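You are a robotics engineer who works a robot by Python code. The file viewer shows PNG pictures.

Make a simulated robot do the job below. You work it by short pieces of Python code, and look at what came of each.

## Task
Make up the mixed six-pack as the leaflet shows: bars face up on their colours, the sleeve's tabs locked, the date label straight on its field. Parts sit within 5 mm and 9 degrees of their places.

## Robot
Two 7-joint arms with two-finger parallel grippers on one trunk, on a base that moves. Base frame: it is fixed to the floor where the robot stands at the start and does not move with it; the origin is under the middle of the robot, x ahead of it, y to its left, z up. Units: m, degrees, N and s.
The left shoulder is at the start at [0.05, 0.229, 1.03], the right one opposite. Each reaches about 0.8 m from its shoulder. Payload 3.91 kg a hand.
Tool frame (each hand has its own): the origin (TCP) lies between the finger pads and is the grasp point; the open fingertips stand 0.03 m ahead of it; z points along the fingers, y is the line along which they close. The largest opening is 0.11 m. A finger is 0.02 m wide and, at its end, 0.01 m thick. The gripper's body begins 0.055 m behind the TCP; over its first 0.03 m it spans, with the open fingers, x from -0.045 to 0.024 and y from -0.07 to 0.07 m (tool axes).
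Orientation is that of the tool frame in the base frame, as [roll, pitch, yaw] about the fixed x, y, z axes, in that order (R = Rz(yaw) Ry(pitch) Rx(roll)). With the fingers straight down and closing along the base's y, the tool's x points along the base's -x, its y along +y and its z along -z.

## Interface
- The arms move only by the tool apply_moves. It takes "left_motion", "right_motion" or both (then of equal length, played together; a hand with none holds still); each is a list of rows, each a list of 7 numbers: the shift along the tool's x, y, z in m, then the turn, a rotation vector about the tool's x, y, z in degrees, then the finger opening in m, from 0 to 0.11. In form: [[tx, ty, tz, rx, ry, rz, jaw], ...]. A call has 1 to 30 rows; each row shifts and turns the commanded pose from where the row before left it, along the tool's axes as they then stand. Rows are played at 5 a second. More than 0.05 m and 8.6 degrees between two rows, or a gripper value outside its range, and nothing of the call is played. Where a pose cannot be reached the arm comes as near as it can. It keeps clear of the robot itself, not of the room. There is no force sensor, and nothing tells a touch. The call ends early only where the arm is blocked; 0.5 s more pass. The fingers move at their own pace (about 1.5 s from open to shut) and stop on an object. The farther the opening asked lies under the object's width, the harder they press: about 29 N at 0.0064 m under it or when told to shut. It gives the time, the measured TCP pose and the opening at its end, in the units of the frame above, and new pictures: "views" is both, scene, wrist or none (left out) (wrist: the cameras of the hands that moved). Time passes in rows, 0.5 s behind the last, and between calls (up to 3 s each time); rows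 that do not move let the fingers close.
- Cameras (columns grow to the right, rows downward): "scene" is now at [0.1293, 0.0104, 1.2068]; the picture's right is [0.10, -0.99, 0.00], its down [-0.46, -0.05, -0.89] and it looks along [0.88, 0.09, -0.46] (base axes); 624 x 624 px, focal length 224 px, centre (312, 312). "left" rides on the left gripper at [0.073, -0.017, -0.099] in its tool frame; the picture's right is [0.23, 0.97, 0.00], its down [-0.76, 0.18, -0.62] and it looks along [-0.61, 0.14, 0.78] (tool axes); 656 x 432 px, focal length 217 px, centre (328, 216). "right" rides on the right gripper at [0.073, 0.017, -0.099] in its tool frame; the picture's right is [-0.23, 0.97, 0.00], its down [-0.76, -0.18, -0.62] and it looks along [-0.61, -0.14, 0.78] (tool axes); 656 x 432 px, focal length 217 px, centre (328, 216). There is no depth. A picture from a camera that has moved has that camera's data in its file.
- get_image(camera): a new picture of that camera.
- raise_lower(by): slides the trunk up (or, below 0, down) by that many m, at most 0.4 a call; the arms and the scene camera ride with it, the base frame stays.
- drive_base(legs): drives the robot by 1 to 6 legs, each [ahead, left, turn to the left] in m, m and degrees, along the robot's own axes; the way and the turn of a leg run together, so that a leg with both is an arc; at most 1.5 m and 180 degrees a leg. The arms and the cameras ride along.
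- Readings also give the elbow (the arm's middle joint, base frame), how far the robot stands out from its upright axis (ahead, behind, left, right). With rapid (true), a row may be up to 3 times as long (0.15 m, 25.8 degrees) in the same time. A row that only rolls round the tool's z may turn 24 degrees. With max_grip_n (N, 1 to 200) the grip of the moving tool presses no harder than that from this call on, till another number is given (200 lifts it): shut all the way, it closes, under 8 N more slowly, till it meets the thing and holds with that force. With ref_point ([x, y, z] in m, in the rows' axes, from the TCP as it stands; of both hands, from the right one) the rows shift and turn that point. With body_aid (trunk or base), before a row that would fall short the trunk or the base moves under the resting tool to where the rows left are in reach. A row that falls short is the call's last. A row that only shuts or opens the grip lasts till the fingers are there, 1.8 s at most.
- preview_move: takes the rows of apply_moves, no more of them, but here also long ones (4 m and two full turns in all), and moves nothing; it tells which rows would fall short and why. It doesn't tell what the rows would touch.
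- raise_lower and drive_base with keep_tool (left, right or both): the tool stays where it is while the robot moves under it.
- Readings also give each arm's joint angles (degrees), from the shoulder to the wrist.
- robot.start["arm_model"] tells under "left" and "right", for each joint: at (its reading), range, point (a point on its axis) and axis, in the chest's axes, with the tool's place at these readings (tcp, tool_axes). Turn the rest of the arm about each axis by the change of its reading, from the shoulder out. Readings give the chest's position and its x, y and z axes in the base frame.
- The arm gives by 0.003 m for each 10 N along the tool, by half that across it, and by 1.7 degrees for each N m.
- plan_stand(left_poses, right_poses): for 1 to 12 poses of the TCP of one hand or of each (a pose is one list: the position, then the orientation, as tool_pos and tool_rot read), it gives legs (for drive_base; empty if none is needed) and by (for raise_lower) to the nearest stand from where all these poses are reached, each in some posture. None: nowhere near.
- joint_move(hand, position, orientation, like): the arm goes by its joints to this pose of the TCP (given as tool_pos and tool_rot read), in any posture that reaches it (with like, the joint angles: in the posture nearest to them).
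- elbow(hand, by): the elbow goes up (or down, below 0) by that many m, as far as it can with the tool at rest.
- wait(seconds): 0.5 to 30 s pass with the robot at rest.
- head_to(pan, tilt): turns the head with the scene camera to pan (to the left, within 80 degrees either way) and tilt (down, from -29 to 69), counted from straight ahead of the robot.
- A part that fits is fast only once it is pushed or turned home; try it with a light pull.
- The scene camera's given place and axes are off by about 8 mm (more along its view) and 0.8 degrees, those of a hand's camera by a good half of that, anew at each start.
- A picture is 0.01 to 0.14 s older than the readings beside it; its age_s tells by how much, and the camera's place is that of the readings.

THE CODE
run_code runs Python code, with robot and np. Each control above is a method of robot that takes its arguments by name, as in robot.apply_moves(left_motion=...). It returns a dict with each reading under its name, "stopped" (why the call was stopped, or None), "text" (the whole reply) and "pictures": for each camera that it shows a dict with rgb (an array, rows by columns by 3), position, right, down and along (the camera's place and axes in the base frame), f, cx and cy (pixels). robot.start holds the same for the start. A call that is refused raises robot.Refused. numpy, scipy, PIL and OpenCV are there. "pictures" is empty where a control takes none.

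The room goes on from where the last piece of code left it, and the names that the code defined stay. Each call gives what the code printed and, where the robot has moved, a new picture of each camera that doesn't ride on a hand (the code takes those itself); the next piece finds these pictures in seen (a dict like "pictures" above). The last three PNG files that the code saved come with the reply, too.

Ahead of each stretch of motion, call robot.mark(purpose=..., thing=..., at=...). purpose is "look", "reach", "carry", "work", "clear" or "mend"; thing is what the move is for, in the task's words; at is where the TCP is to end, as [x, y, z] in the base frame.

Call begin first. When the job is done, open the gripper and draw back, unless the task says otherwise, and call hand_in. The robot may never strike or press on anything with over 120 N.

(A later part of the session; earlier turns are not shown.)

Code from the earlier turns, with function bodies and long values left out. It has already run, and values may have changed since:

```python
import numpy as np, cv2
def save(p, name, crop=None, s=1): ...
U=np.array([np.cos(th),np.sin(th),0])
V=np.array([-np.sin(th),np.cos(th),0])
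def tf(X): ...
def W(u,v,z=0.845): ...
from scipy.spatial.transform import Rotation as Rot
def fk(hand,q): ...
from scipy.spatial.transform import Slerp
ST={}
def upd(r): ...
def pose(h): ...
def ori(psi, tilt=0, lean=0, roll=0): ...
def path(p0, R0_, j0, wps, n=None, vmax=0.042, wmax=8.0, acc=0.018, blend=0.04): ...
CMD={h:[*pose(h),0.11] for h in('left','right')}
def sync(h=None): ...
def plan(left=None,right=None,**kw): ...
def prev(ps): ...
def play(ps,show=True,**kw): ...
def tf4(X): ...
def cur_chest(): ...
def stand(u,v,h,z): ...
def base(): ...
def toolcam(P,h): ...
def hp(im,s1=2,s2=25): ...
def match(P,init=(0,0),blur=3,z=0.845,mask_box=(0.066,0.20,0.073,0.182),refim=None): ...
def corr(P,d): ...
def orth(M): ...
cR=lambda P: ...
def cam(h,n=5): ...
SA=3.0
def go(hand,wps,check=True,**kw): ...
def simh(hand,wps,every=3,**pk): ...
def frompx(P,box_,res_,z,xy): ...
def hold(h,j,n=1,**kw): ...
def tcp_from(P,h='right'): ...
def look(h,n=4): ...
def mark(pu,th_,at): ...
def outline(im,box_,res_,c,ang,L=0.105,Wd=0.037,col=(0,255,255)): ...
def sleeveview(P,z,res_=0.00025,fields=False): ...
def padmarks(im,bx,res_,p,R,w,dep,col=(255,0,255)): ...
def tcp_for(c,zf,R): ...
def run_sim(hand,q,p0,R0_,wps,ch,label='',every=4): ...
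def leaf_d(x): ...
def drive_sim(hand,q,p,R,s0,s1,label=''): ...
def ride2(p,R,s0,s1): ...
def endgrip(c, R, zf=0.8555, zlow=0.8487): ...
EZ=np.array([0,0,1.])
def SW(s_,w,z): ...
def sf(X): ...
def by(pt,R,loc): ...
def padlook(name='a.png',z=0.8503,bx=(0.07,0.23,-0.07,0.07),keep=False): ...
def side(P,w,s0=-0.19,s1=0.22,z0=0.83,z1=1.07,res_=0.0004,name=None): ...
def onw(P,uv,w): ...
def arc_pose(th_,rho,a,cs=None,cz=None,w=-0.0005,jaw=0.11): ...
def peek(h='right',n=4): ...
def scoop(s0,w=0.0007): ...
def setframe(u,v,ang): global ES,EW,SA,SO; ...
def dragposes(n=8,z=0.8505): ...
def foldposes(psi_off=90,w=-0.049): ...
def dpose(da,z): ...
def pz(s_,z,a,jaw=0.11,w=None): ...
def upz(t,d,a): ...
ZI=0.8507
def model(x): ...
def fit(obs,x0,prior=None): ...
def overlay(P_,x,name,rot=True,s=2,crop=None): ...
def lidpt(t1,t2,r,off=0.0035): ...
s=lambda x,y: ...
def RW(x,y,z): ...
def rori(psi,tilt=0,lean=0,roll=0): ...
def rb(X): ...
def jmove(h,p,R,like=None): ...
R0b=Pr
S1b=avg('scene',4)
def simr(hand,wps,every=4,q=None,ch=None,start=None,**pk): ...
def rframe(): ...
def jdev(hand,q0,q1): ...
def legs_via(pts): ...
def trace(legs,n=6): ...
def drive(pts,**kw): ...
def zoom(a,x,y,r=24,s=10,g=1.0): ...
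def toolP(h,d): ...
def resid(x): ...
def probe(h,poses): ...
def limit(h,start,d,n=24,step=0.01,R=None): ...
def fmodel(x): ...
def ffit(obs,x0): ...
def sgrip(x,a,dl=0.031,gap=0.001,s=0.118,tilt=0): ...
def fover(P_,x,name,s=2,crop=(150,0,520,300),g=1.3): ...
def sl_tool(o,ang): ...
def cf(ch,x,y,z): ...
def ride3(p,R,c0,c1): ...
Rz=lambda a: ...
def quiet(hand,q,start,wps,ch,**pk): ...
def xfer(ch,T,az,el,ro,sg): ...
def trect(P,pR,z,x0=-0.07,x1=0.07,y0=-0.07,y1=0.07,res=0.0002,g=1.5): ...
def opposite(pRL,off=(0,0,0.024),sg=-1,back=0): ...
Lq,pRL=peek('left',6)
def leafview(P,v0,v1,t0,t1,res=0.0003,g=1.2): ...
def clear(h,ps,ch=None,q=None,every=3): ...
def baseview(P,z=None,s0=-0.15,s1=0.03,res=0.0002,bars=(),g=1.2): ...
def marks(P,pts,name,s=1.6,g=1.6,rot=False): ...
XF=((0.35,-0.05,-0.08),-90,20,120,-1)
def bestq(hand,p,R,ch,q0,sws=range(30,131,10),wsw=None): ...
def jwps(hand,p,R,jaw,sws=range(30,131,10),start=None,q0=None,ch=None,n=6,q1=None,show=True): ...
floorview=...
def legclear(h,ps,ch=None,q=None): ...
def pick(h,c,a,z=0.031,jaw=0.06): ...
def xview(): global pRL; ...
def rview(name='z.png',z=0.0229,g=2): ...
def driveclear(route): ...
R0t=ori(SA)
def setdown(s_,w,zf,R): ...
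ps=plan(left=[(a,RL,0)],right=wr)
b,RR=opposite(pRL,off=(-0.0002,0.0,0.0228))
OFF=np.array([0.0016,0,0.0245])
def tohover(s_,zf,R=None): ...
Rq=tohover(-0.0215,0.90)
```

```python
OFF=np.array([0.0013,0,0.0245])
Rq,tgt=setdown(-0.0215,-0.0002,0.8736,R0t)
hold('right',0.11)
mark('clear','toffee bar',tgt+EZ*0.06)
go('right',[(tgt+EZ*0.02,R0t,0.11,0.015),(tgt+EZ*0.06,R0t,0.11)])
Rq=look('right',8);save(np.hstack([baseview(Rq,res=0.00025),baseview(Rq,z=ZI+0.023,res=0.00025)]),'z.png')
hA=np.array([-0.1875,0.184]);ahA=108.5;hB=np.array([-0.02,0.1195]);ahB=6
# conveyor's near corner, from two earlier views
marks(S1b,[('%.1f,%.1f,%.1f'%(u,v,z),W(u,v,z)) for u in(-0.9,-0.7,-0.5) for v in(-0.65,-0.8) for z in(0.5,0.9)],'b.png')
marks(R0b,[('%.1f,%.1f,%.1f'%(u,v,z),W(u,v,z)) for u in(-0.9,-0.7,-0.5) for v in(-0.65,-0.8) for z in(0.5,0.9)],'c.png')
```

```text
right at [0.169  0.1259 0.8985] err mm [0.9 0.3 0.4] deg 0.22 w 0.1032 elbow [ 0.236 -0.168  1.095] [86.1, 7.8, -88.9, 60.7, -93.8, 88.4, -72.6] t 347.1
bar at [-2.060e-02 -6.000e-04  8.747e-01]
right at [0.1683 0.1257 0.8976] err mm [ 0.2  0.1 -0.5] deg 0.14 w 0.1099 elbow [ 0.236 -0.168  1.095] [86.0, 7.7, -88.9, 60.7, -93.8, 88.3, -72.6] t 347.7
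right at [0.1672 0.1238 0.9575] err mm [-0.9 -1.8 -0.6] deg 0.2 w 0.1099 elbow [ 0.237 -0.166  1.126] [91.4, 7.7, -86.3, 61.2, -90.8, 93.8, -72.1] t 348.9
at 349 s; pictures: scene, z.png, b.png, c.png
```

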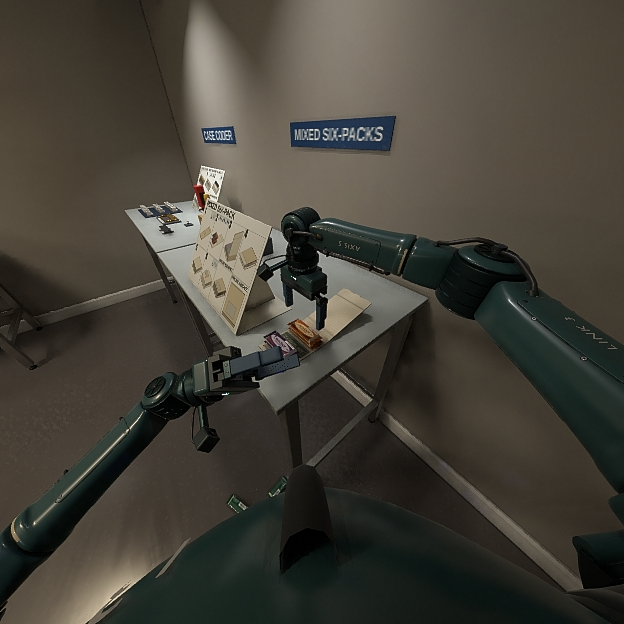

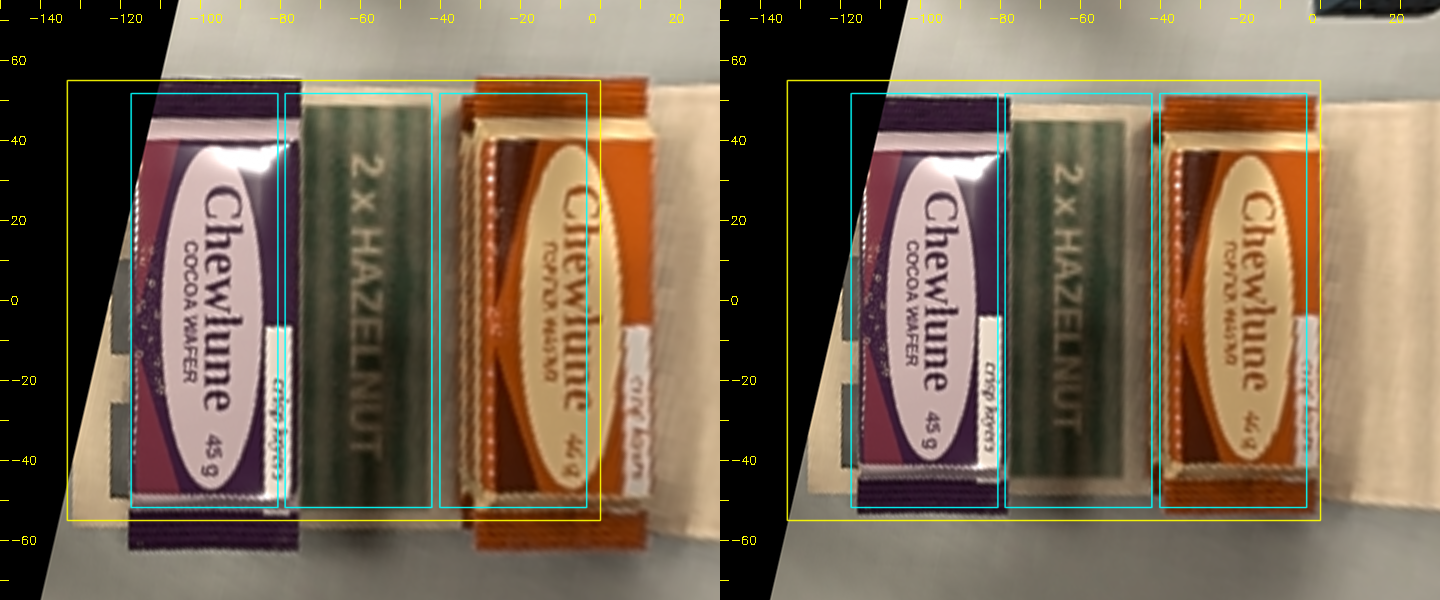

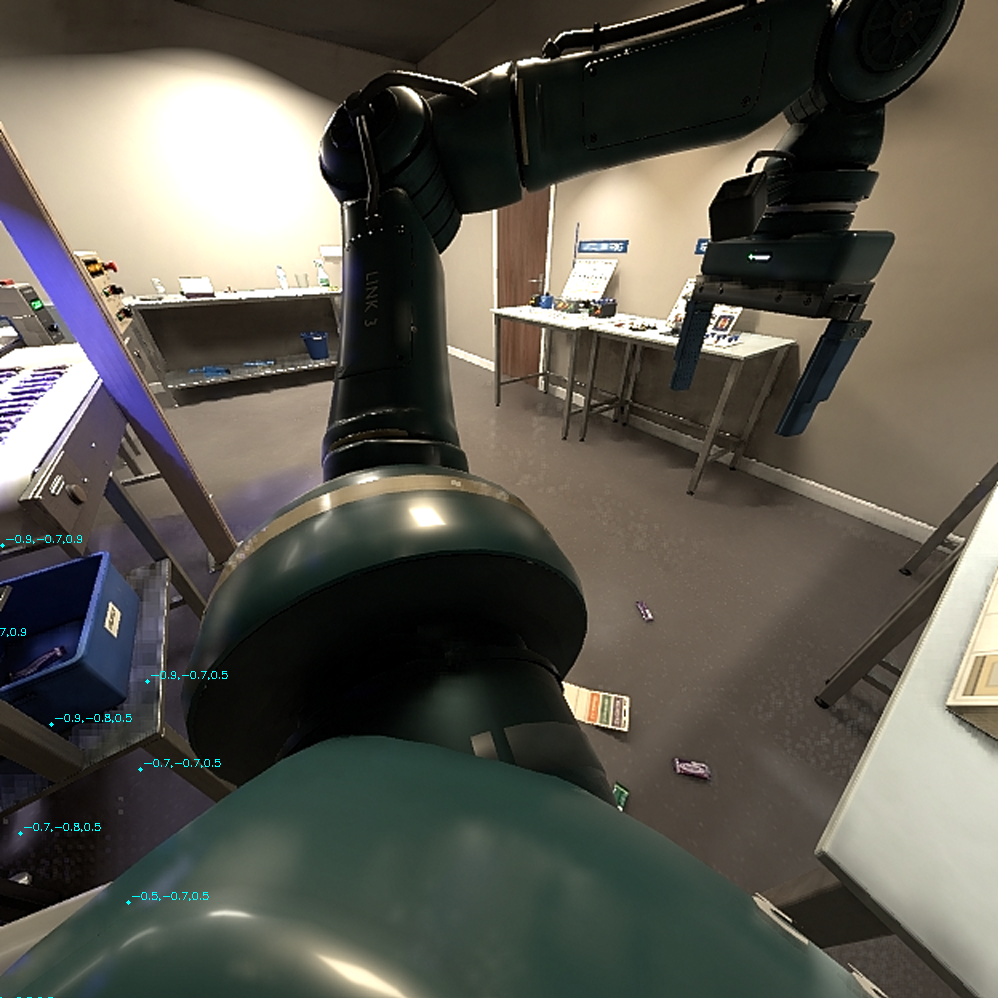

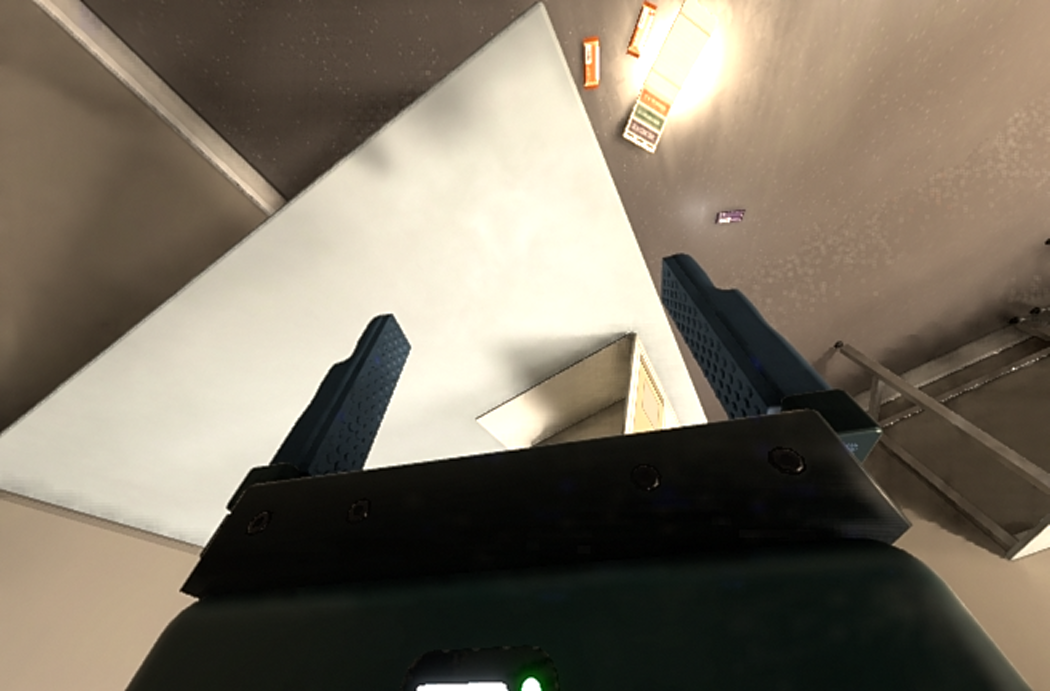

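```python
S3=(-0.466,-0.118,-9);ch3=stand(*S3,1.113);ch3c=stand(*S3,0.783);ch=cur_chest();sync()
(a3,RL3),_=xfer(ch3c,*XF)
for psi in(ahA,ahA+180):
  lp,lR=ride3(W(*hA,0.47),ori(psi),ch3,ch);p,R,_=CMD['left'];sl=Slerp([0,1],Rot.from_matrix([R,lR]));print('psi',psi,rb(lp),round(np.degrees(Rot.from_matrix(R.T@lR).magnitude())))
  for m,f_ in[((0.35,0.27,-0.30),0.6),((0.35,0.27,-0.33),0.8),((0.36,0.3,-0.36),0.5)]:
    wl=[(cf(ch,*m),sl(f_).as_matrix(),0.07),(lp,lR,0.07)]
    q,me,mm,md,n,pts=quiet('left',ST['left_joint angles'],CMD['left'],wl,ch,blend=0.12);print(m,f_,q.round(0),round(me,3),round(mm),round(md),n,rb(pts[3]),end=' ');clear('left',path(*CMD['left'],wl,blend=0.12))
    st=(W(*hA,0.14),ori(psi),0);q2,*inf=quiet('left',q,st,[(W(*hA,0.031),ori(psi),0)],ch3c);s2=Slerp([0,1],Rot.from_matrix([ori(psi),RL3]))
    st=(W(*hA,0.031),ori(psi),0);wu=[(W(*hA,0.13),ori(psi),0),(cf(ch3c,0.32,0.29,-0.36),s2(0.3).as_matrix(),0),(a3,RL3,0)]
    q3,*inf2=quiet('left',q2,st,wu,ch3c,blend=0.12);print('    ',q2.round(0),round(inf[1]),q3.round(0),np.round(inf2[:4],3),end=' ');legclear('left',path(*st,wu,blend=0.12),ch3c,q2)
```

```text
psi 108.5 [0.232 0.343 0.475] 161
(0.35, 0.27, -0.3) 0.6 [  49.   41. -145.   72.  164.   11.   82.] 0.043 0 76 24 [0.225 0.425 0.946] leaflet 0.186 table 0.039 max u 0.048
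     [  29.   19. -145.   28.  164.   -7.   95.] 0 [  88.   40. -119.  119.   64.   46.   69.] [ 0.038  0.111 15.017 27.   ] leg 0.059
(0.35, 0.27, -0.33) 0.8 [  47.   42. -142.   72.  163.   10.   80.] 0.078 1 54 27 [0.217 0.43  0.944] leaflet 0.169 table 0.034 max u 0.050
     [  30.   19. -146.   29.  158.   -6.  101.] 1 [ 28.  34. -49. 119. -34.  30. 149.] [1.6000e-02 5.3000e-02 6.2912e+01 2.7000e+01] leg 0.059
(0.36, 0.3, -0.36) 0.5 [  47.   42. -142.   72.  164.   11.   79.] 0.048 0 30 23 [0.216 0.43  0.944] leaflet 0.192 table 0.029 max u 0.047
     [  30.   19. -146.   29.  158.   -6.  101.] 0 [ 28.  34. -49. 119. -34.  30. 149.] [1.6000e-02 1.3000e-02 6.3218e+01 2.7000e+01] leg 0.059
psi 288.5 [0.232 0.343 0.475] 113
(0.35, 0.27, -0.3) 0.6 [  0.  47. -56.  78.  38. -43. -27.] 0.0 24 9 20 [0.067 0.446 0.894] leaflet 0.175 table 0.039 max u 0.046
     [ 10.  23. -59.  29.  57. -25. -57.] 27 [ 20.  27. -39. 119. 129. -37. -17.] [ 0.    24.983 16.489 22.   ] leg 0.007
(0.35, 0.27, -0.33) 0.8 [  5.  49. -63.  78.  39. -41. -23.] 0.0 24 9 22 [0.081 0.452 0.901] leaflet 0.172 table 0.032 max u 0.048
     [ 12.  24. -66.  29.  61. -23. -55.] 27 [ 24.  31. -43. 119. 137. -33. -23.] [ 0.    24.983 16.487 22.   ] leg 0.007
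(0.36, 0.3, -0.36) 0.5 [ -1.  46. -52.  78.  37. -44. -29.] 0.0 23 13 19 [0.061 0.443 0.891] leaflet 0.173 table 0.028 max u 0.046
     [  9.  23. -56.  29.  55. -25. -58.] 27 [ 19.  26. -37. 119. 126. -38. -15.] [ 0.    24.982 16.487 22.   ] leg 0.007
at 349 s; pictures: none, as the robot has not moved
```

```python
psi=ahA+180;q2=np.array([10,23,-59,29,57,-25,-57.]);st=(W(*hA,0.031),ori(psi),0)
for m,yaw,f_ in[((0.30,0.30,-0.40),30,0.15),((0.29,0.31,-0.40),0,0.2),((0.30,0.29,-0.38),20,0.3),((0.28,0.30,-0.36),10,0.3)]:
    Ry_=ori(S3[2]+yaw);s2=Slerp([0,1],Rot.from_matrix([Ry_,RL3]))
    wu=[(W(*hA,0.12),ori(psi+20),0),(cf(ch3c,*m),s2(f_).as_matrix(),0),(a3,RL3,0)]
    q3,*inf2=quiet('left',q2,st,wu,ch3c,blend=0.12);print(m,yaw,q3.round(0),np.round(inf2[:4],3),end=' ');legclear('left',path(*st,wu,blend=0.12),ch3c,q2)
lp,lR=ride3(W(*hA,0.47),ori(psi),ch3,ch);p,R,_=CMD['left'];sl=Slerp([0,1],Rot.from_matrix([R,lR]))
for m,f_ in[((0.35,0.27,-0.30),0.6),((0.33,0.29,-0.24),0.5),((0.32,0.3,-0.22),0.5)]:
    wl=[(cf(ch,*m),sl(f_).as_matrix(),0.07),(lp,lR,0.07)]
    q,me,mm,md,n,pts=quiet('left',ST['left_joint angles'],CMD['left'],wl,ch,blend=0.12);print(m,f_,q.round(0),round(me,3),round(mm),round(md),n,rb(pts[3]),end=' ');clear('left',path(*CMD['left'],wl,blend=0.12))
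```

```text
(0.3, 0.3, -0.4) 30 [ 12.  15. -27. 119. 113. -49.  -6.] [ 0.    12.393 15.592 26.   ] leg 0.069
(0.29, 0.31, -0.4) 0 [ 15.  20. -31. 119. 118. -44.  -9.] [ 0.    17.053 15.185 23.   ] leg 0.056
(0.3, 0.29, -0.38) 20 [ 15.  20. -31. 119. 118. -44.  -9.] [ 0.    16.342 15.372 23.   ] leg 0.063
(0.28, 0.3, -0.36) 10 [ 17.  24. -34. 119. 123. -41. -12.] [ 0.    15.131 15.119 23.   ] leg 0.064
(0.35, 0.27, -0.3) 0.6 [  0.  47. -56.  78.  38. -43. -27.] 0.0 24 9 20 [0.067 0.446 0.894] leaflet 0.175 table 0.039 max u 0.046
(0.33, 0.29, -0.24) 0.5 [ -3.  45. -49.  78.  36. -45. -31.] 0.0 23 10 20 [0.054 0.439 0.887] leaflet 0.184 table 0.060 max u 0.043
(0.32, 0.3, -0.22) 0.5 [ -5.  44. -46.  78.  36. -46. -32.] 0.0 23 10 20 [0.049 0.436 0.885] leaflet 0.186 table 0.061 max u 0.042
at 349 s; pictures: none, as the robot has not moved
```

```python
wl=[(cf(ch,0.33,0.29,-0.24),sl(0.5).as_matrix(),0.07),(lp,lR,0.07)]
(a,RL),_=xfer(ch,*XF);b,RR=opposite((a,RL),off=(0,0,0.0255),back=0.09);p,R,_=CMD['right'];s2=Slerp([0,1],Rot.from_matrix([R,RR]))
wr=[(cf(ch,0.47,-0.11,-0.09),s2(0.4).as_matrix(),0.11),(b,RR,0.11)]
ps=plan(left=wl,right=wr,blend=0.12);clear('right',ps['right'])
if 'every row' in prev(ps)['text']:
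    mark('mend','fallen hazelnut bar',W(*hA,0.031));play(ps)
    driveclear([S3]);trace(legs_via([S3]))
```

```text
leaflet 0.043 table 0.082 max u 0.409
every row is in reach
left at [-0.3192  0.0726  0.475 ] err mm [1.7 1.9 0.3] deg 0.61 w 0.0698 elbow [-0.502 -0.019  0.883] [-3.4, 45.0, -48.2, 78.2, 36.5, -45.5, -31.6] t 353.3
right at [ 0.1578 -0.1177  1.0768] err mm [ 1.4  2.6 -0. ] deg 0.42 w 0.1099 elbow [ 0.331 -0.517  1.079] [58.9, 77.1, -49.9, 124.5, -35.7, 54.4, -88.1] t 353.3
{'ltop': 0.149, 'lleg': 0.149, 'rconv': 0.006}
[-0.237 -0.309] 44 | [-0.295 -0.289] 33 | [-0.349 -0.259] 23 | [-0.396 -0.22 ] 12 | [-0.436 -0.172] 2 | [-0.466 -0.118] -9 |
at 353 s; pictures: scene
```

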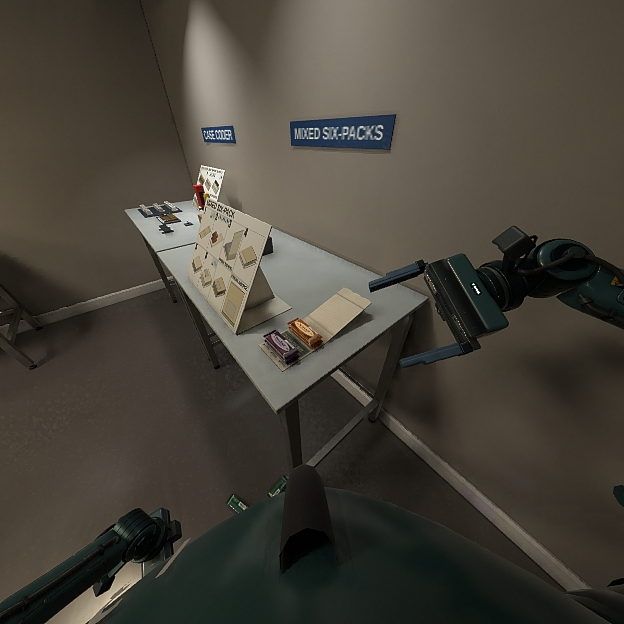

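```python
S3=(-0.449,-0.143,-5);driveclear([S3])
drive([S3])
r=upd(robot.raise_lower(by=-0.332));sync();print(r['stopped'],'short' in r['text'],ST['chest position'],rb(np.array(ST['right_elbow'])),rb(np.array(ST['left_elbow'])))
Lq=floorview('left',hA,ahA,g=2.2);save(Lq,'l.png',s=1.6);LH2=Lq
```

```text
{'rconv': 0.052}
None (array([-0.449, -0.147]), -4.1) t 356.4 [0.417, 0.295, 0.509, 0.596]
None False [0.1417, -0.3623, 0.7861] [ 0.126 -0.528  0.753] [0.05  0.435 0.551]
tcp [-0.1954  0.1791  0.1406] [0.229 0.343 0.141]
at 361 s; pictures: scene, z.png, l.png
```

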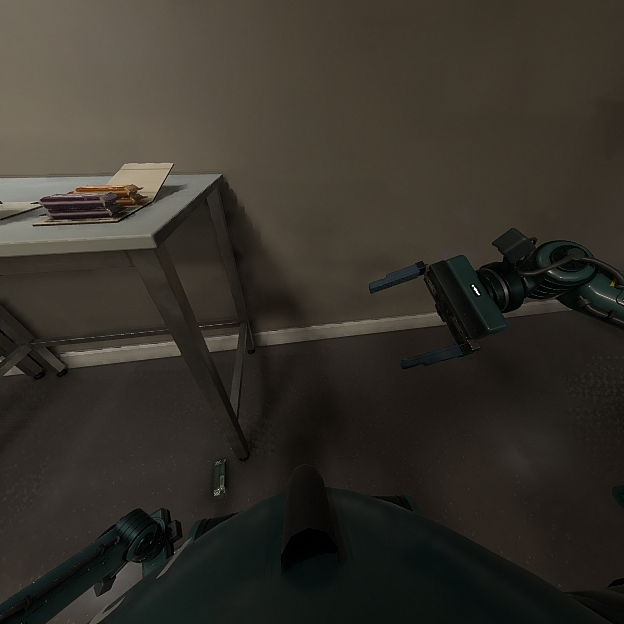

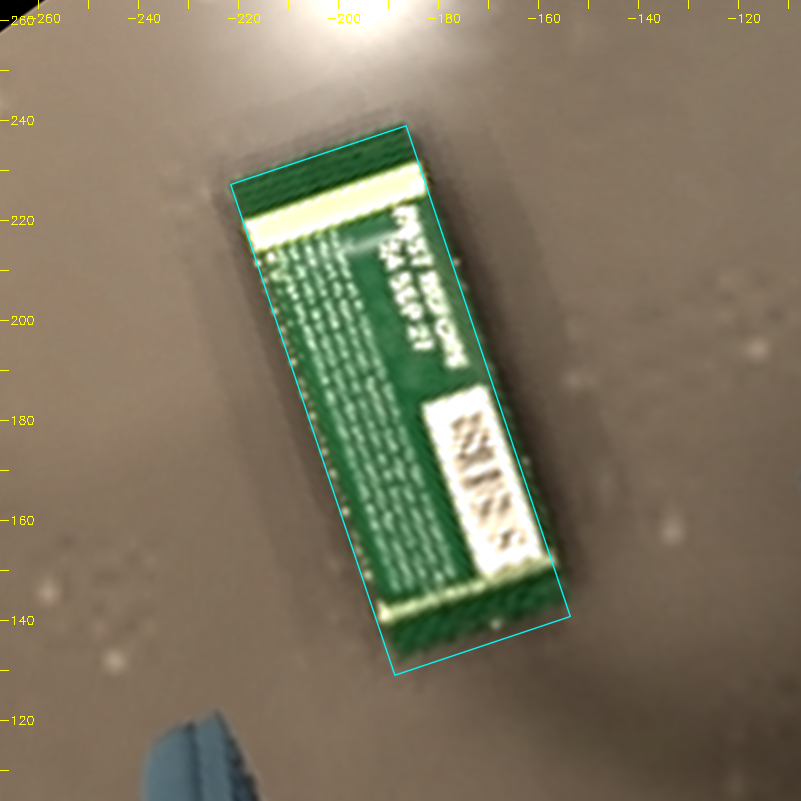

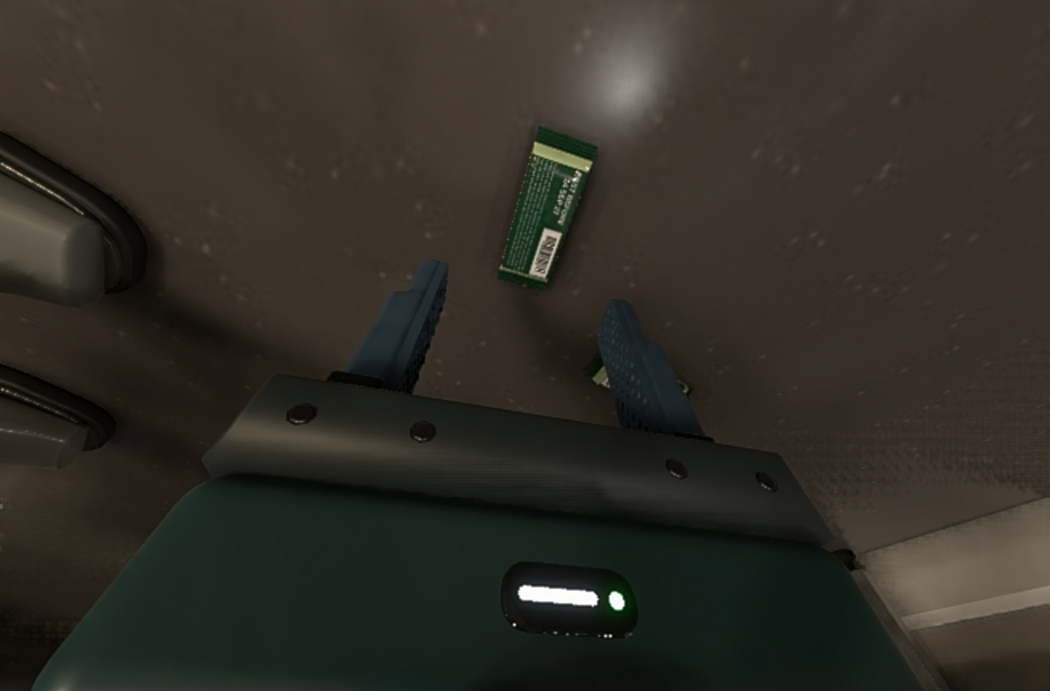

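```python
hA=np.array([-0.1878,0.1853]);psi=288.5
ok=pick('left',hA,psi);print(ok)
ch=cur_chest();XF2=((0.34,-0.06,-0.07),-90,20,120,-1);(a,RL),_=xfer(ch,*XF2);h0=base()[1]
if ok:
  for m,yaw,f_ in[((0.30,0.29,-0.38),20,0.3),((0.28,0.30,-0.36),10,0.3),((0.29,0.29,-0.34),10,0.3)]:
    s2=Slerp([0,1],Rot.from_matrix([ori(h0+yaw),RL]))
    wu=[(W(*hA,0.12),ori(psi+20),0),(cf(ch,*m),s2(f_).as_matrix(),0),(a,RL,0)]
    q3,*inf2=quiet('left',ST['left_joint angles'],CMD['left'],wu,ch,blend=0.12);print(m,yaw,q3.round(0),np.round(inf2[:4],3),end=' ');ps=plan(left=wu,blend=0.12);legclear('left',ps['left']);clear('left',ps['left']);prev(ps)
```

```text
every row is in reach
left at [-0.1855  0.1842  0.0308] err mm [ 2.3 -1.1 -0.2] deg 0.3 w 0.0604 elbow [-0.307  0.172  0.495] [10.5, 21.4, -51.5, 25.4, 57.0, -26.1, -69.9] t 362.9
left at [-0.1857  0.1844  0.0308] err mm [ 2.1 -0.9 -0.2] deg 0.3 w 0.0364 elbow [-0.307  0.172  0.495] [10.5, 21.4, -51.5, 25.5, 57.0, -26.1, -69.8] t 365.0
True
(0.3, 0.29, -0.38) 20 [ 13.  16. -29. 121. 111. -46.  -3.] [ 0.    14.402 15.481 24.   ] leg 0.064
leaflet 0.268 table 0.101 max u -0.038
left hand would fall short: row 18, 19, 20, 21, 22, 23, 24 (row 18: the arm would meet the robot's body; short by 0.034 m and 6.0 degrees; another posture of the arm reaches the last pose; with body_aid the robot looks for a place from which the rows are in reach)
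(0.28, 0.3, -0.36) 10 [ 15.  19. -32. 121. 115. -42.  -6.] [ 0.    13.212 15.535 23.   ] leg 0.065
leaflet 0.258 table 0.101 max u -0.038
every row is in reach
(0.29, 0.29, -0.34) 10 [ 14.  18. -31. 121. 113. -43.  -5.] [ 0.    12.742 15.555 23.   ] leg 0.063
leaflet 0.247 table 0.101 max u -0.038
every row is in reach
at 365 s; pictures: scene
```

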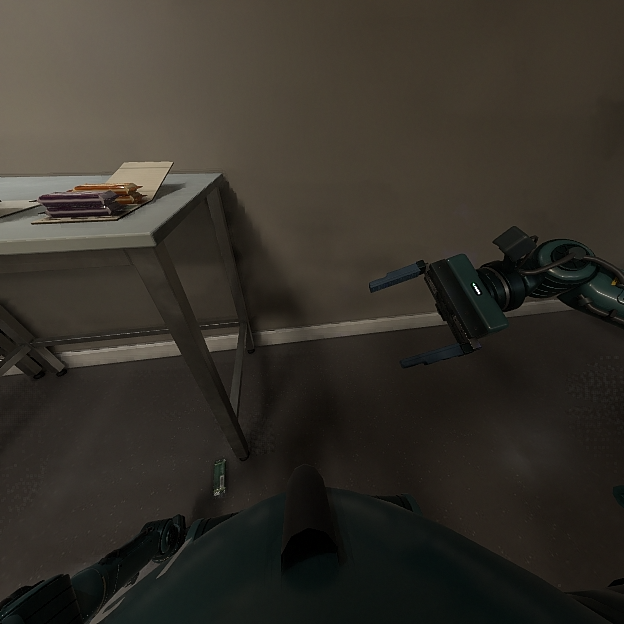

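```python
XF2=((0.34,-0.06,-0.05),-90,20,120,-1);(a,RL),_=xfer(ch,*XF2);s2=Slerp([0,1],Rot.from_matrix([ori(h0+10),RL]))
wu=[(W(*hA,0.12),ori(psi+20),0),(cf(ch,0.28,0.305,-0.35),s2(0.3).as_matrix(),0),(a,RL,0)]
b,RR=opposite((a,RL),off=(0,0,0.0255),back=0.045)
ps=plan(left=wu,right=[(b,RR,0.11)],blend=0.12);legclear('left',ps['left']);clear('left',ps['left'])
if 'every row' in prev(ps)['text']:
    mark('mend','hazelnut bar: turn it face up from hand to hand',a);play(ps);xview()
```

```text
leg 0.064
leaflet 0.246 table 0.086 max u -0.038
every row is in reach
left at [-0.1078 -0.2072  0.7259] err mm [4.1 0.6 2. ] deg 0.22 w 0.0364 elbow [-0.251  0.18   0.519] [20.9, 22.9, -35.6, 122.0, 117.9, -37.0, -4.0] t 370.3
right at [-0.1197 -0.2947  0.7546] err mm [-1.1  0.7 -1.2] deg 0.36 w 0.1099 elbow [-0.341 -0.678  0.743] [61.5, 73.3, -50.1, 128.5, -41.2, 50.5, -79.3] t 370.3
at 370 s; pictures: scene, z.png
```

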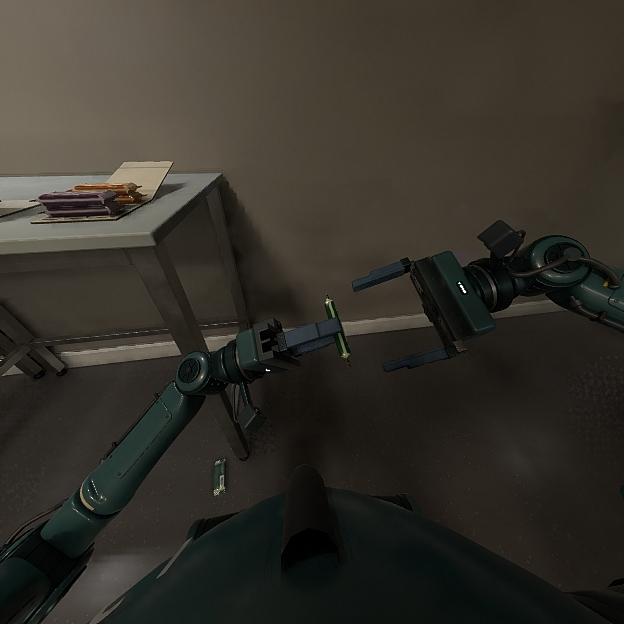

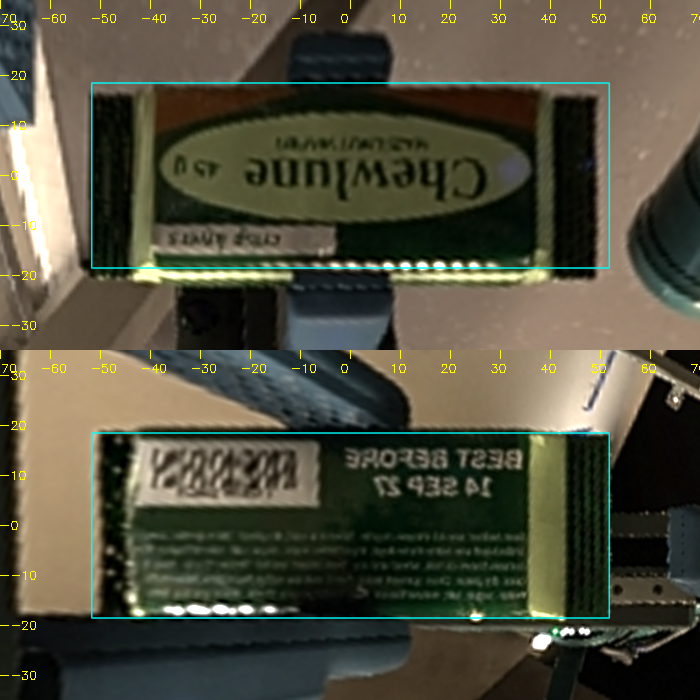

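```python
b,RR=opposite(pRL,off=(-0.001,-0.0014,0.0236))
go('right',[(b,RR,0.11,0.015)])
hold('right',0.0,max_grip_n=8)
if 0.100<ST['right_width']<0.1042:
    hold('left',0.06);rview('z2.png',g=2.5)
sync('left');ch=cur_chest();p,R,_=CMD['left']
S4=(-0.262,-0.228,-6);ch4=stand(*S4,ch[0][2])
def tiltgrip(c,a,tilt,off=0.0,zlow=0.0015):
    R=ori(a,tilt);d=np.cos(np.radians(a))*U+np.sin(np.radians(a))*V;t=np.radians(tilt)
    tip=W(*c,zlow+0.0095*np.sin(t))+d*(off+0.002);return tip-0.0297*R[:,2],R
g4,RG=tiltgrip(hB,ahB,20,-0.012);print(tf(g4),ch4[1].T@(g4-ch4[0]))
hp,hR=ride3(g4-0.11*RG[:,2],RG,ch4,ch);sl=Slerp([0,1],Rot.from_matrix([R,hR]));print(rb(hp))
for m,f_ in[((0.30,0.29,-0.35),0.7),((0.29,0.31,-0.35),0.7),((0.30,0.27,-0.33),0.6),((0.28,0.3,-0.33),0.8)]:
    wl=[(p-0.04*R[:,2],R,0.07),(cf(ch,*m),sl(f_).as_matrix(),0.07),(hp,hR,0.07)]
    q,me,mm,md,n,pts=quiet('left',ST['left_joint angles'],CMD['left'],wl,ch,blend=0.12);print(m,f_,q.round(0),round(me,3),round(mm),round(md),n,rb(pts[3]),end=' ');ps=plan(left=wl,blend=0.12);legclear('left',ps['left']);prev(ps)
    st=(g4-0.11*RG[:,2],RG,0);q2,*inf=quiet('left',q,st,[(g4,RG,0)],ch4);print('    ',q2.round(0),np.round(inf[:3],3),(ch4[1].T@(inf[4][3]-ch4[0])).round(3),end=' ');ps=path(*st,[(g4,RG,0)]);legclear('left',ps,ch4,q);clear('left',ps,ch4,q)
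```

```text
right at [-0.1133 -0.2522  0.7423] err mm [ 0.1 -0.5 -0. ] deg 0.25 w 0.1099 elbow [-0.302 -0.662  0.729] [63.5, 65.2, -54.8, 129.9, -51.8, 44.9, -71.1] t 371.6
right at [-0.1123 -0.2521  0.7423] err mm [ 1.1 -0.4 -0. ] deg 0.48 w 0.1034 elbow [-0.302 -0.662  0.729] [63.4, 65.1, -54.9, 129.8, -51.7, 44.9, -71.0] t 372.3
left at [-0.1074 -0.2071  0.7255] err mm [4.4 0.7 1.6] deg 0.17 w 0.0597 elbow [-0.254  0.183  0.519] [20.8, 23.0, -35.5, 122.0, 118.0, -37.1, -4.1] t 373.2
[-0.04   0.117  0.033] [ 0.18463316  0.36670116 -0.74894194]
[0.15  0.36  0.136]
(0.3, 0.29, -0.35) 0.7 [-37.  29. -13.  83.   2. -24.  40.] 0.0 6 26 22 [-0.097  0.378  0.552] leg 0.053
left hand would fall short: row 21, 22 (row 21: the arm would meet the robot's body; short by 0.021 m and 2.0 degrees; no clear posture reaches the last pose from here; it does with the base -0.1 m ahead and 0.0 to the left; it does with the tool turned by [-13.0, -5.0, -5.0] degrees about the base axes; with body_aid the robot looks for a place from which the rows are in reach)
     [-11.  21. -25.  39.   6.  -5.  37.] [ 0.    32.069 12.817] [ 0.013  0.333 -0.29 ] leg 0.033
leaflet 0.409 table 0.113 max u -0.023
(0.29, 0.31, -0.35) 0.7 [-38.  26.  -9.  83.   6. -25.  33.] 0.0 2 19 21 [-0.103  0.365  0.548] leg 0.052
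left hand would fall short: row 20, 21 (row 20: the arm would meet the robot's body; short by 0.009 m and 1.0 degrees; no clear posture reaches the last pose from here; it does with the base -0.1 m ahead and 0.0 to the left; it does with the tool turned by [-13.0, -5.0, -5.0] degrees about the base axes; with body_aid the robot looks for a place from which the rows are in reach)
     [-11.  20. -23.  39.  12.  -5.  29.] [ 0.    31.406 12.817] [ 0.012  0.33  -0.291] leg 0.033
leaflet 0.411 table 0.113 max u -0.023
(0.3, 0.27, -0.33) 0.6 [-38.  24.  -6.  83.   8. -25.  28.] 0.0 11 18 21 [-0.107  0.355  0.545] leg 0.052
left hand would fall short: row 19, 20, 21 (row 19: the arm would meet the robot's body; short by 0.007 m and 1.0 degrees; no clear posture reaches the last pose from here; it does with the base -0.1 m ahead and 0.0 to the left; it does with the tool turned by [-13.0, -5.0, -5.0] degrees about the base axes; with body_aid the robot looks for a place from which the rows are in reach)
     [-11.  20. -21.  39.  16.  -5.  24.] [ 0.    31.064 12.817] [ 0.011  0.328 -0.292] leg 0.033
leaflet 0.412 table 0.113 max u -0.023
(0.28, 0.3, -0.33) 0.8 [-36.  31. -15.  83.  -0. -24.  45.] 0.0 5 25 23 [-0.092  0.386  0.554] leg 0.057
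left hand would fall short: row 20, 21, 22, 23 (row 20: the arm would meet the robot's body; short by 0.026 m and 2.0 degrees; no clear posture reaches the last pose from here; it does with the base -0.1 m ahead and 0.0 to the left; it does with the tool turned by [-13.0, -5.0, -5.0] degrees about the base axes; with body_aid the robot looks for a place from which the rows are in reach)
     [-11.  22. -26.  39.   3.  -5.  42.] [ 0.    32.628 12.817] [ 0.014  0.335 -0.29 ] leg 0.033
leaflet 0.407 table 0.113 max u -0.023
at 373 s; pictures: scene, z2.png
```

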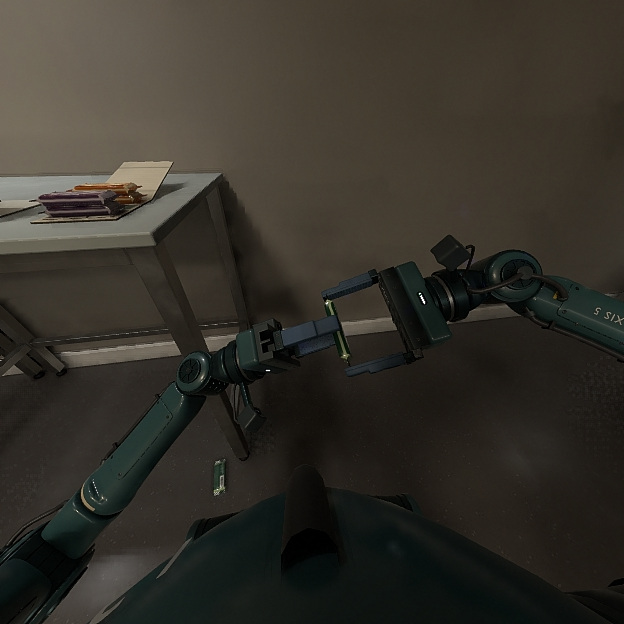

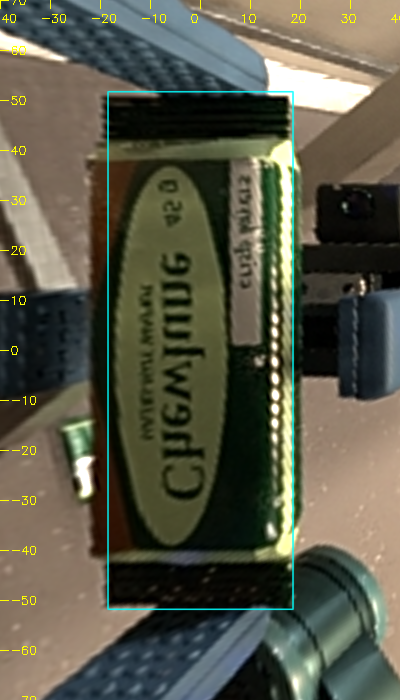

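```python
OFFA=np.array([-0.0009,0,0.0235])
S4=(-0.305,-0.246,-6);ch4=stand(*S4,ch[0][2])
g4,RG=tiltgrip(hB,ahB,16,-0.015);print(tf(g4),ch4[1].T@(g4-ch4[0]))
hp,hR=ride3(g4-0.10*RG[:,2],RG,ch4,ch);sl=Slerp([0,1],Rot.from_matrix([R,hR]));print(rb(hp))
for m,f_ in[((0.30,0.29,-0.35),0.7),((0.30,0.27,-0.33),0.6),((0.30,0.27,-0.33),0.75),((0.31,0.25,-0.3),0.7)]:
    wl=[(p-0.04*R[:,2],R,0.07),(cf(ch,*m),sl(f_).as_matrix(),0.07),(hp,hR,0.07)]
    q,me,mm,md,n,pts=quiet('left',ST['left_joint angles'],CMD['left'],wl,ch,blend=0.12);print(m,f_,q.round(0),round(me,3),round(mm),round(md),n,rb(pts[3]),end=' ');ps=plan(left=wl,blend=0.12);legclear('left',ps['left'])
    print(probe('left',[(w[0],w[1]) for w in ps['left']]+[ride3(g4,RG,ch4,ch)])[:150])
    st=(g4-0.10*RG[:,2],RG,0);q2,*inf=quiet('left',q,st,[(g4,RG,0)],ch4);print('    ',q2.round(0),np.round(inf[:3],3),(ch4[1].T@(inf[4][3]-ch4[0])).round(3),end=' ');ps=path(*st,[(g4,RG,0)]);legclear('left',ps,ch4,q)
```

```text
[-0.041  0.117  0.033] [ 0.22451013  0.38888346 -0.74893197]
[0.199 0.385 0.129]
(0.3, 0.29, -0.35) 0.7 [-23.  41. -29.  77.  13. -28.  47.] 0.029 1 93 21 [-0.025  0.426  0.552] leg 0.052
every row is in reach
     [  3.  27. -54.  31.  34.  -6.  35.] [ 0.    29.136 13.116] [ 0.077  0.356 -0.282] leg 0.027
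(0.3, 0.27, -0.33) 0.6 [-26.  34. -18.  77.  18. -30.  32.] 0.0 14 17 21 [-0.046  0.399  0.54 ] leg 0.052
every row is in reach
     [  1.  25. -43.  31.  44.  -7.  16.] [ 0.    29.138 13.116] [ 0.068  0.349 -0.286] leg 0.027
(0.3, 0.27, -0.33) 0.75 [-20.  44. -35.  77.  11. -27.  55.] 0.0 8 18 23 [-0.012  0.437  0.558] leg 0.055
every row is in reach
     [  4.  28. -58.  31.  29.  -5.  44.] [ 0.    29.135 13.116] [ 0.08   0.358 -0.281] leg 0.027
(0.31, 0.25, -0.3) 0.7 [-20.  44. -36.  77.  11. -27.  55.] 0.0 8 17 23 [-0.012  0.437  0.558] leg 0.053
every row is in reach
     [  4.  28. -58.  31.  28.  -5.  45.] [ 0.    29.135 13.116] [ 0.08   0.358 -0.281] leg 0.027
at 373 s; pictures: scene
```

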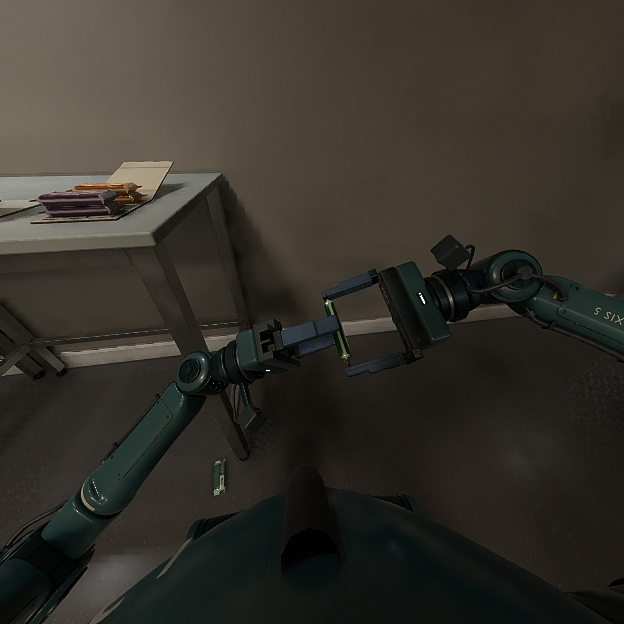

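```python
wl=[(p-0.04*R[:,2],R,0.07),(cf(ch,0.30,0.27,-0.33),sl(0.6).as_matrix(),0.07),(hp,hR,0.07)]
mark('mend','fallen hazelnut bar',g4)
play(plan(left=wl,blend=0.12))
driveclear([S4]);drive([S4])
Lq=floorview('left',hB,ahB,g=2.5,half=0.11,res=0.00025);marks(Lq,[('%d'%(z*100),W(u,v,z)) for u,v in((0.02,0.02),(0.02,0.06),(0.06,0.06)) for z in(0.03,0.1,0.15)],'l.png',g=2)
```

```text
left at [-0.2241  0.2229  0.1275] err mm [-2.2  0.5 -1.3] deg 0.21 w 0.0696 elbow [-0.468  0.248  0.54 ] [-25.9, 32.9, -16.8, 76.2, 17.7, -29.2, 30.7] t 377.9
{'ltop': 0.147, 'lleg': 0.06, 'rconv': 0.111}
None (array([-0.309, -0.241]), -6.1) t 379.5 [0.406, 0.295, 0.459, 0.572]
tcp [-0.0697  0.1151  0.127 ] [0.2   0.379 0.127]
at 380 s; pictures: scene, z.png, l.png
```

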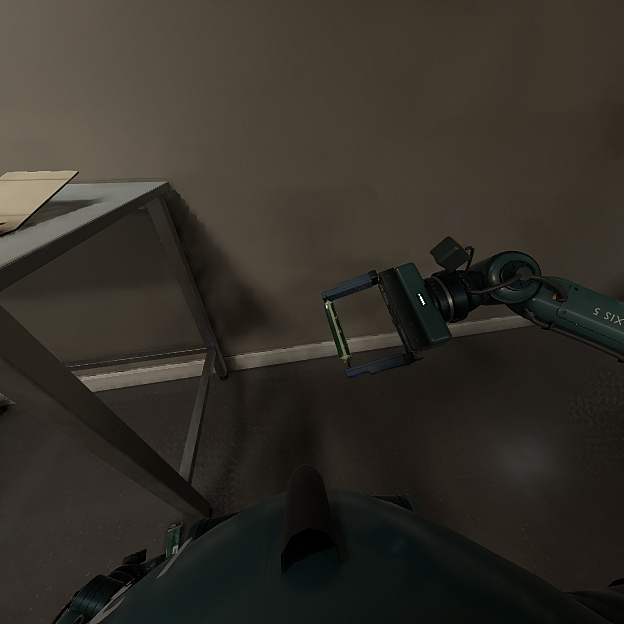

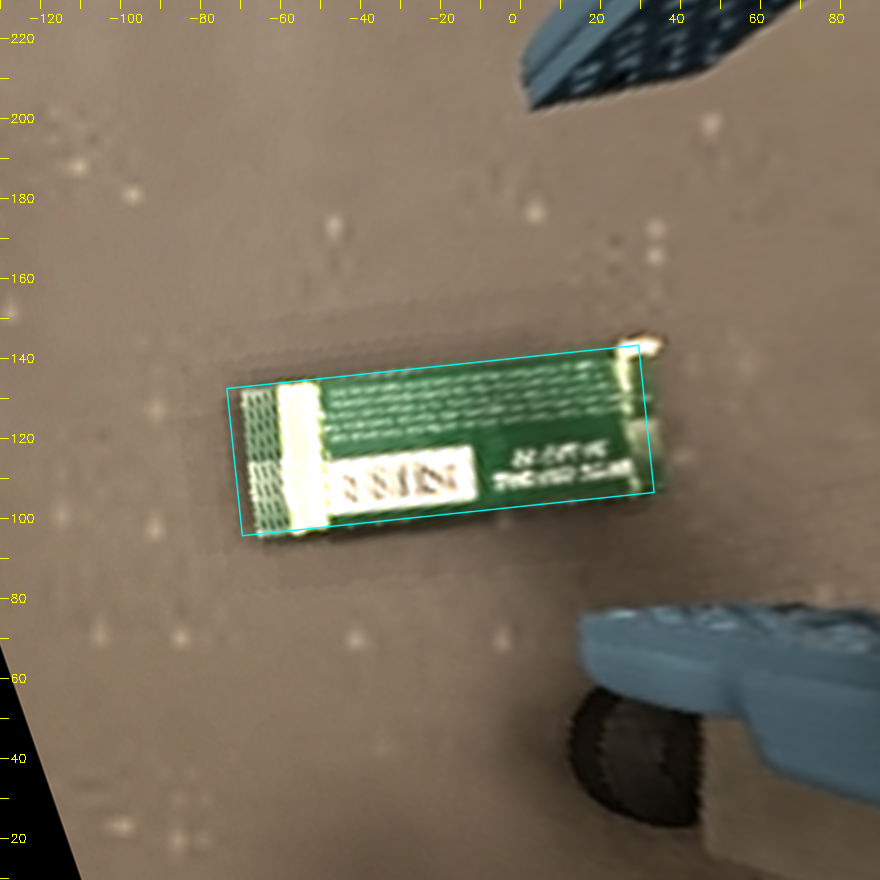

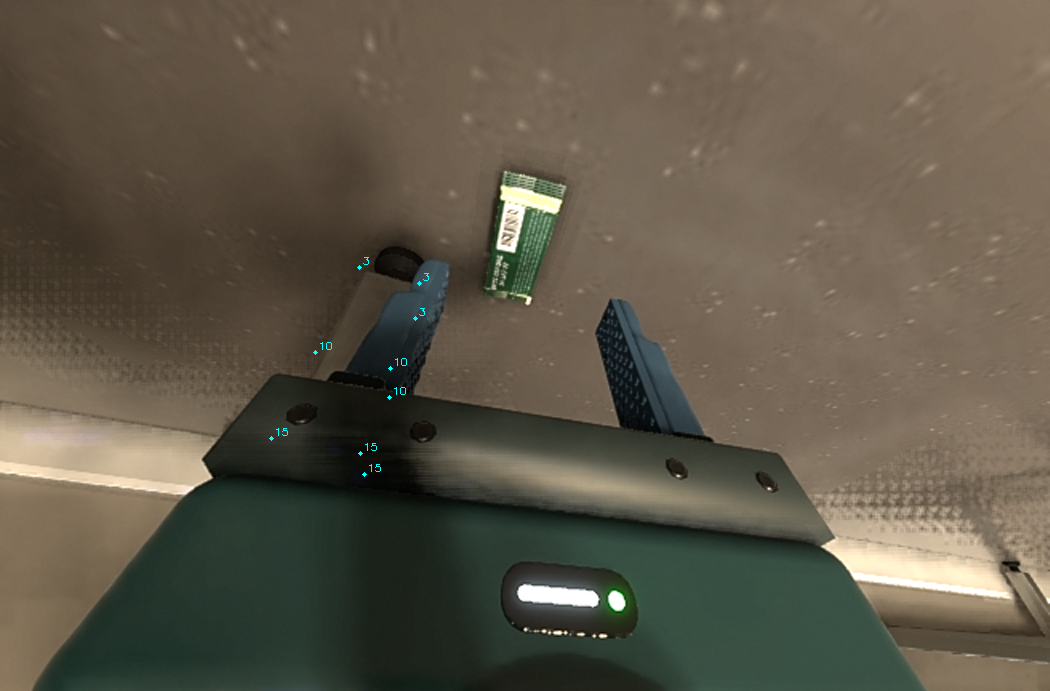

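```python
hB=np.array([-0.0165,0.1197]);ahB=6.5
g4,RG=tiltgrip(hB,ahB,16,-0.016,zlow=0.001)
ps=plan(left=[(g4-0.04*RG[:,2],RG,0.06),(g4,RG,0.06,0.015)]);legclear('left',ps['left'])
if 'every row' in prev(ps)['text']:
    play(ps);hold('left',0.0,max_grip_n=10)
    Lq,(pg,Rg)=peek('left',4);Rv=ori(ahB);VT=(Rg.T@(W(*hB,0.0077)-0.0255*Rv[:,2]-pg),Rg.T@Rv);print(VT[0].round(4))
    if 0.034<ST['left_width']<0.039:
        go('left',[(g4-0.05*RG[:,2],RG,0),(RW(0.12,0.42,0.17),RG,0)])
        Lq,(pg,Rg)=peek('left',6);im,bx=trect(Lq,(pg+Rg@VT[0],Rg@VT[1]),0.0255,y0=-0.035,y1=0.035,g=2.5);outline(im,bx,0.0002,(0,0),0,0.1035);save(im,'z.png')
def liftclear(by_):
    c0=cur_chest();out={}
    for dz in np.linspace(0,by_,18):
        for hd in('left','right'):
            p,R=pose(hd);p=p+EZ*dz;pts=fk(hd,ST[hd+'_joint angles'])[2]@c0[1].T+c0[0]+EZ*dz
            K=[(p+R@np.array(k_),0.005) for k_ in([0.1,0.035,-0.1],[0.1,-0.035,-0.1],[0,0.065,0.03],[0,-0.065,0.03],[0.024,0.085,-0.1],[0.024,-0.085,-0.1],[-0.045,0.085,-0.1],[-0.045,-0.085,-0.1],[0.055,0,0.025],[-0.055,0,0.025])]
            K+=[(pts[3]+(pts[5]-pts[3])*t,0.06) for t in np.linspace(0,1,8)]+[(pts[1]+(pts[3]-pts[1])*t,0.08) for t in np.linspace(0,1,6)]
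            for X,r_ in K:
                u,v,zz=tf4(X);out[hd]=min(out.get(hd,9),round(float(np.linalg.norm([max(-0.005-u,0),max(-v,0),max(zz-0.848,0.76-zz,0)])-r_),3))
    print(out)
liftclear(0.33)
```

```text
leg 0.023
every row is in reach
left at [-0.0363  0.1167  0.0334] err mm [ 2.2 -0.5  1.2] deg 0.34 w 0.0596 elbow [-0.195  0.087  0.496] [1.9, 24.4, -43.8, 28.8, 47.9, -6.4, 12.7] t 381.3
left at [-0.0363  0.1168  0.0335] err mm [ 2.3 -0.4  1.3] deg 0.34 w 0.0364 elbow [-0.195  0.087  0.496] [1.9, 24.4, -43.7, 28.8, 47.8, -6.4, 12.7] t 383.3
[-0.0211  0.0021  0.0047]
left at [-0.143   0.1576  0.1703] err mm [-0.9  0.2  0.3] deg 0.22 w 0.0364 elbow [-0.366  0.185  0.601] [-44.6, 39.2, -8.8, 87.8, 18.7, -24.0, 33.5] t 385.7
{'left': 0.145, 'right': 0.314}
at 386 s; pictures: scene, z.png
```

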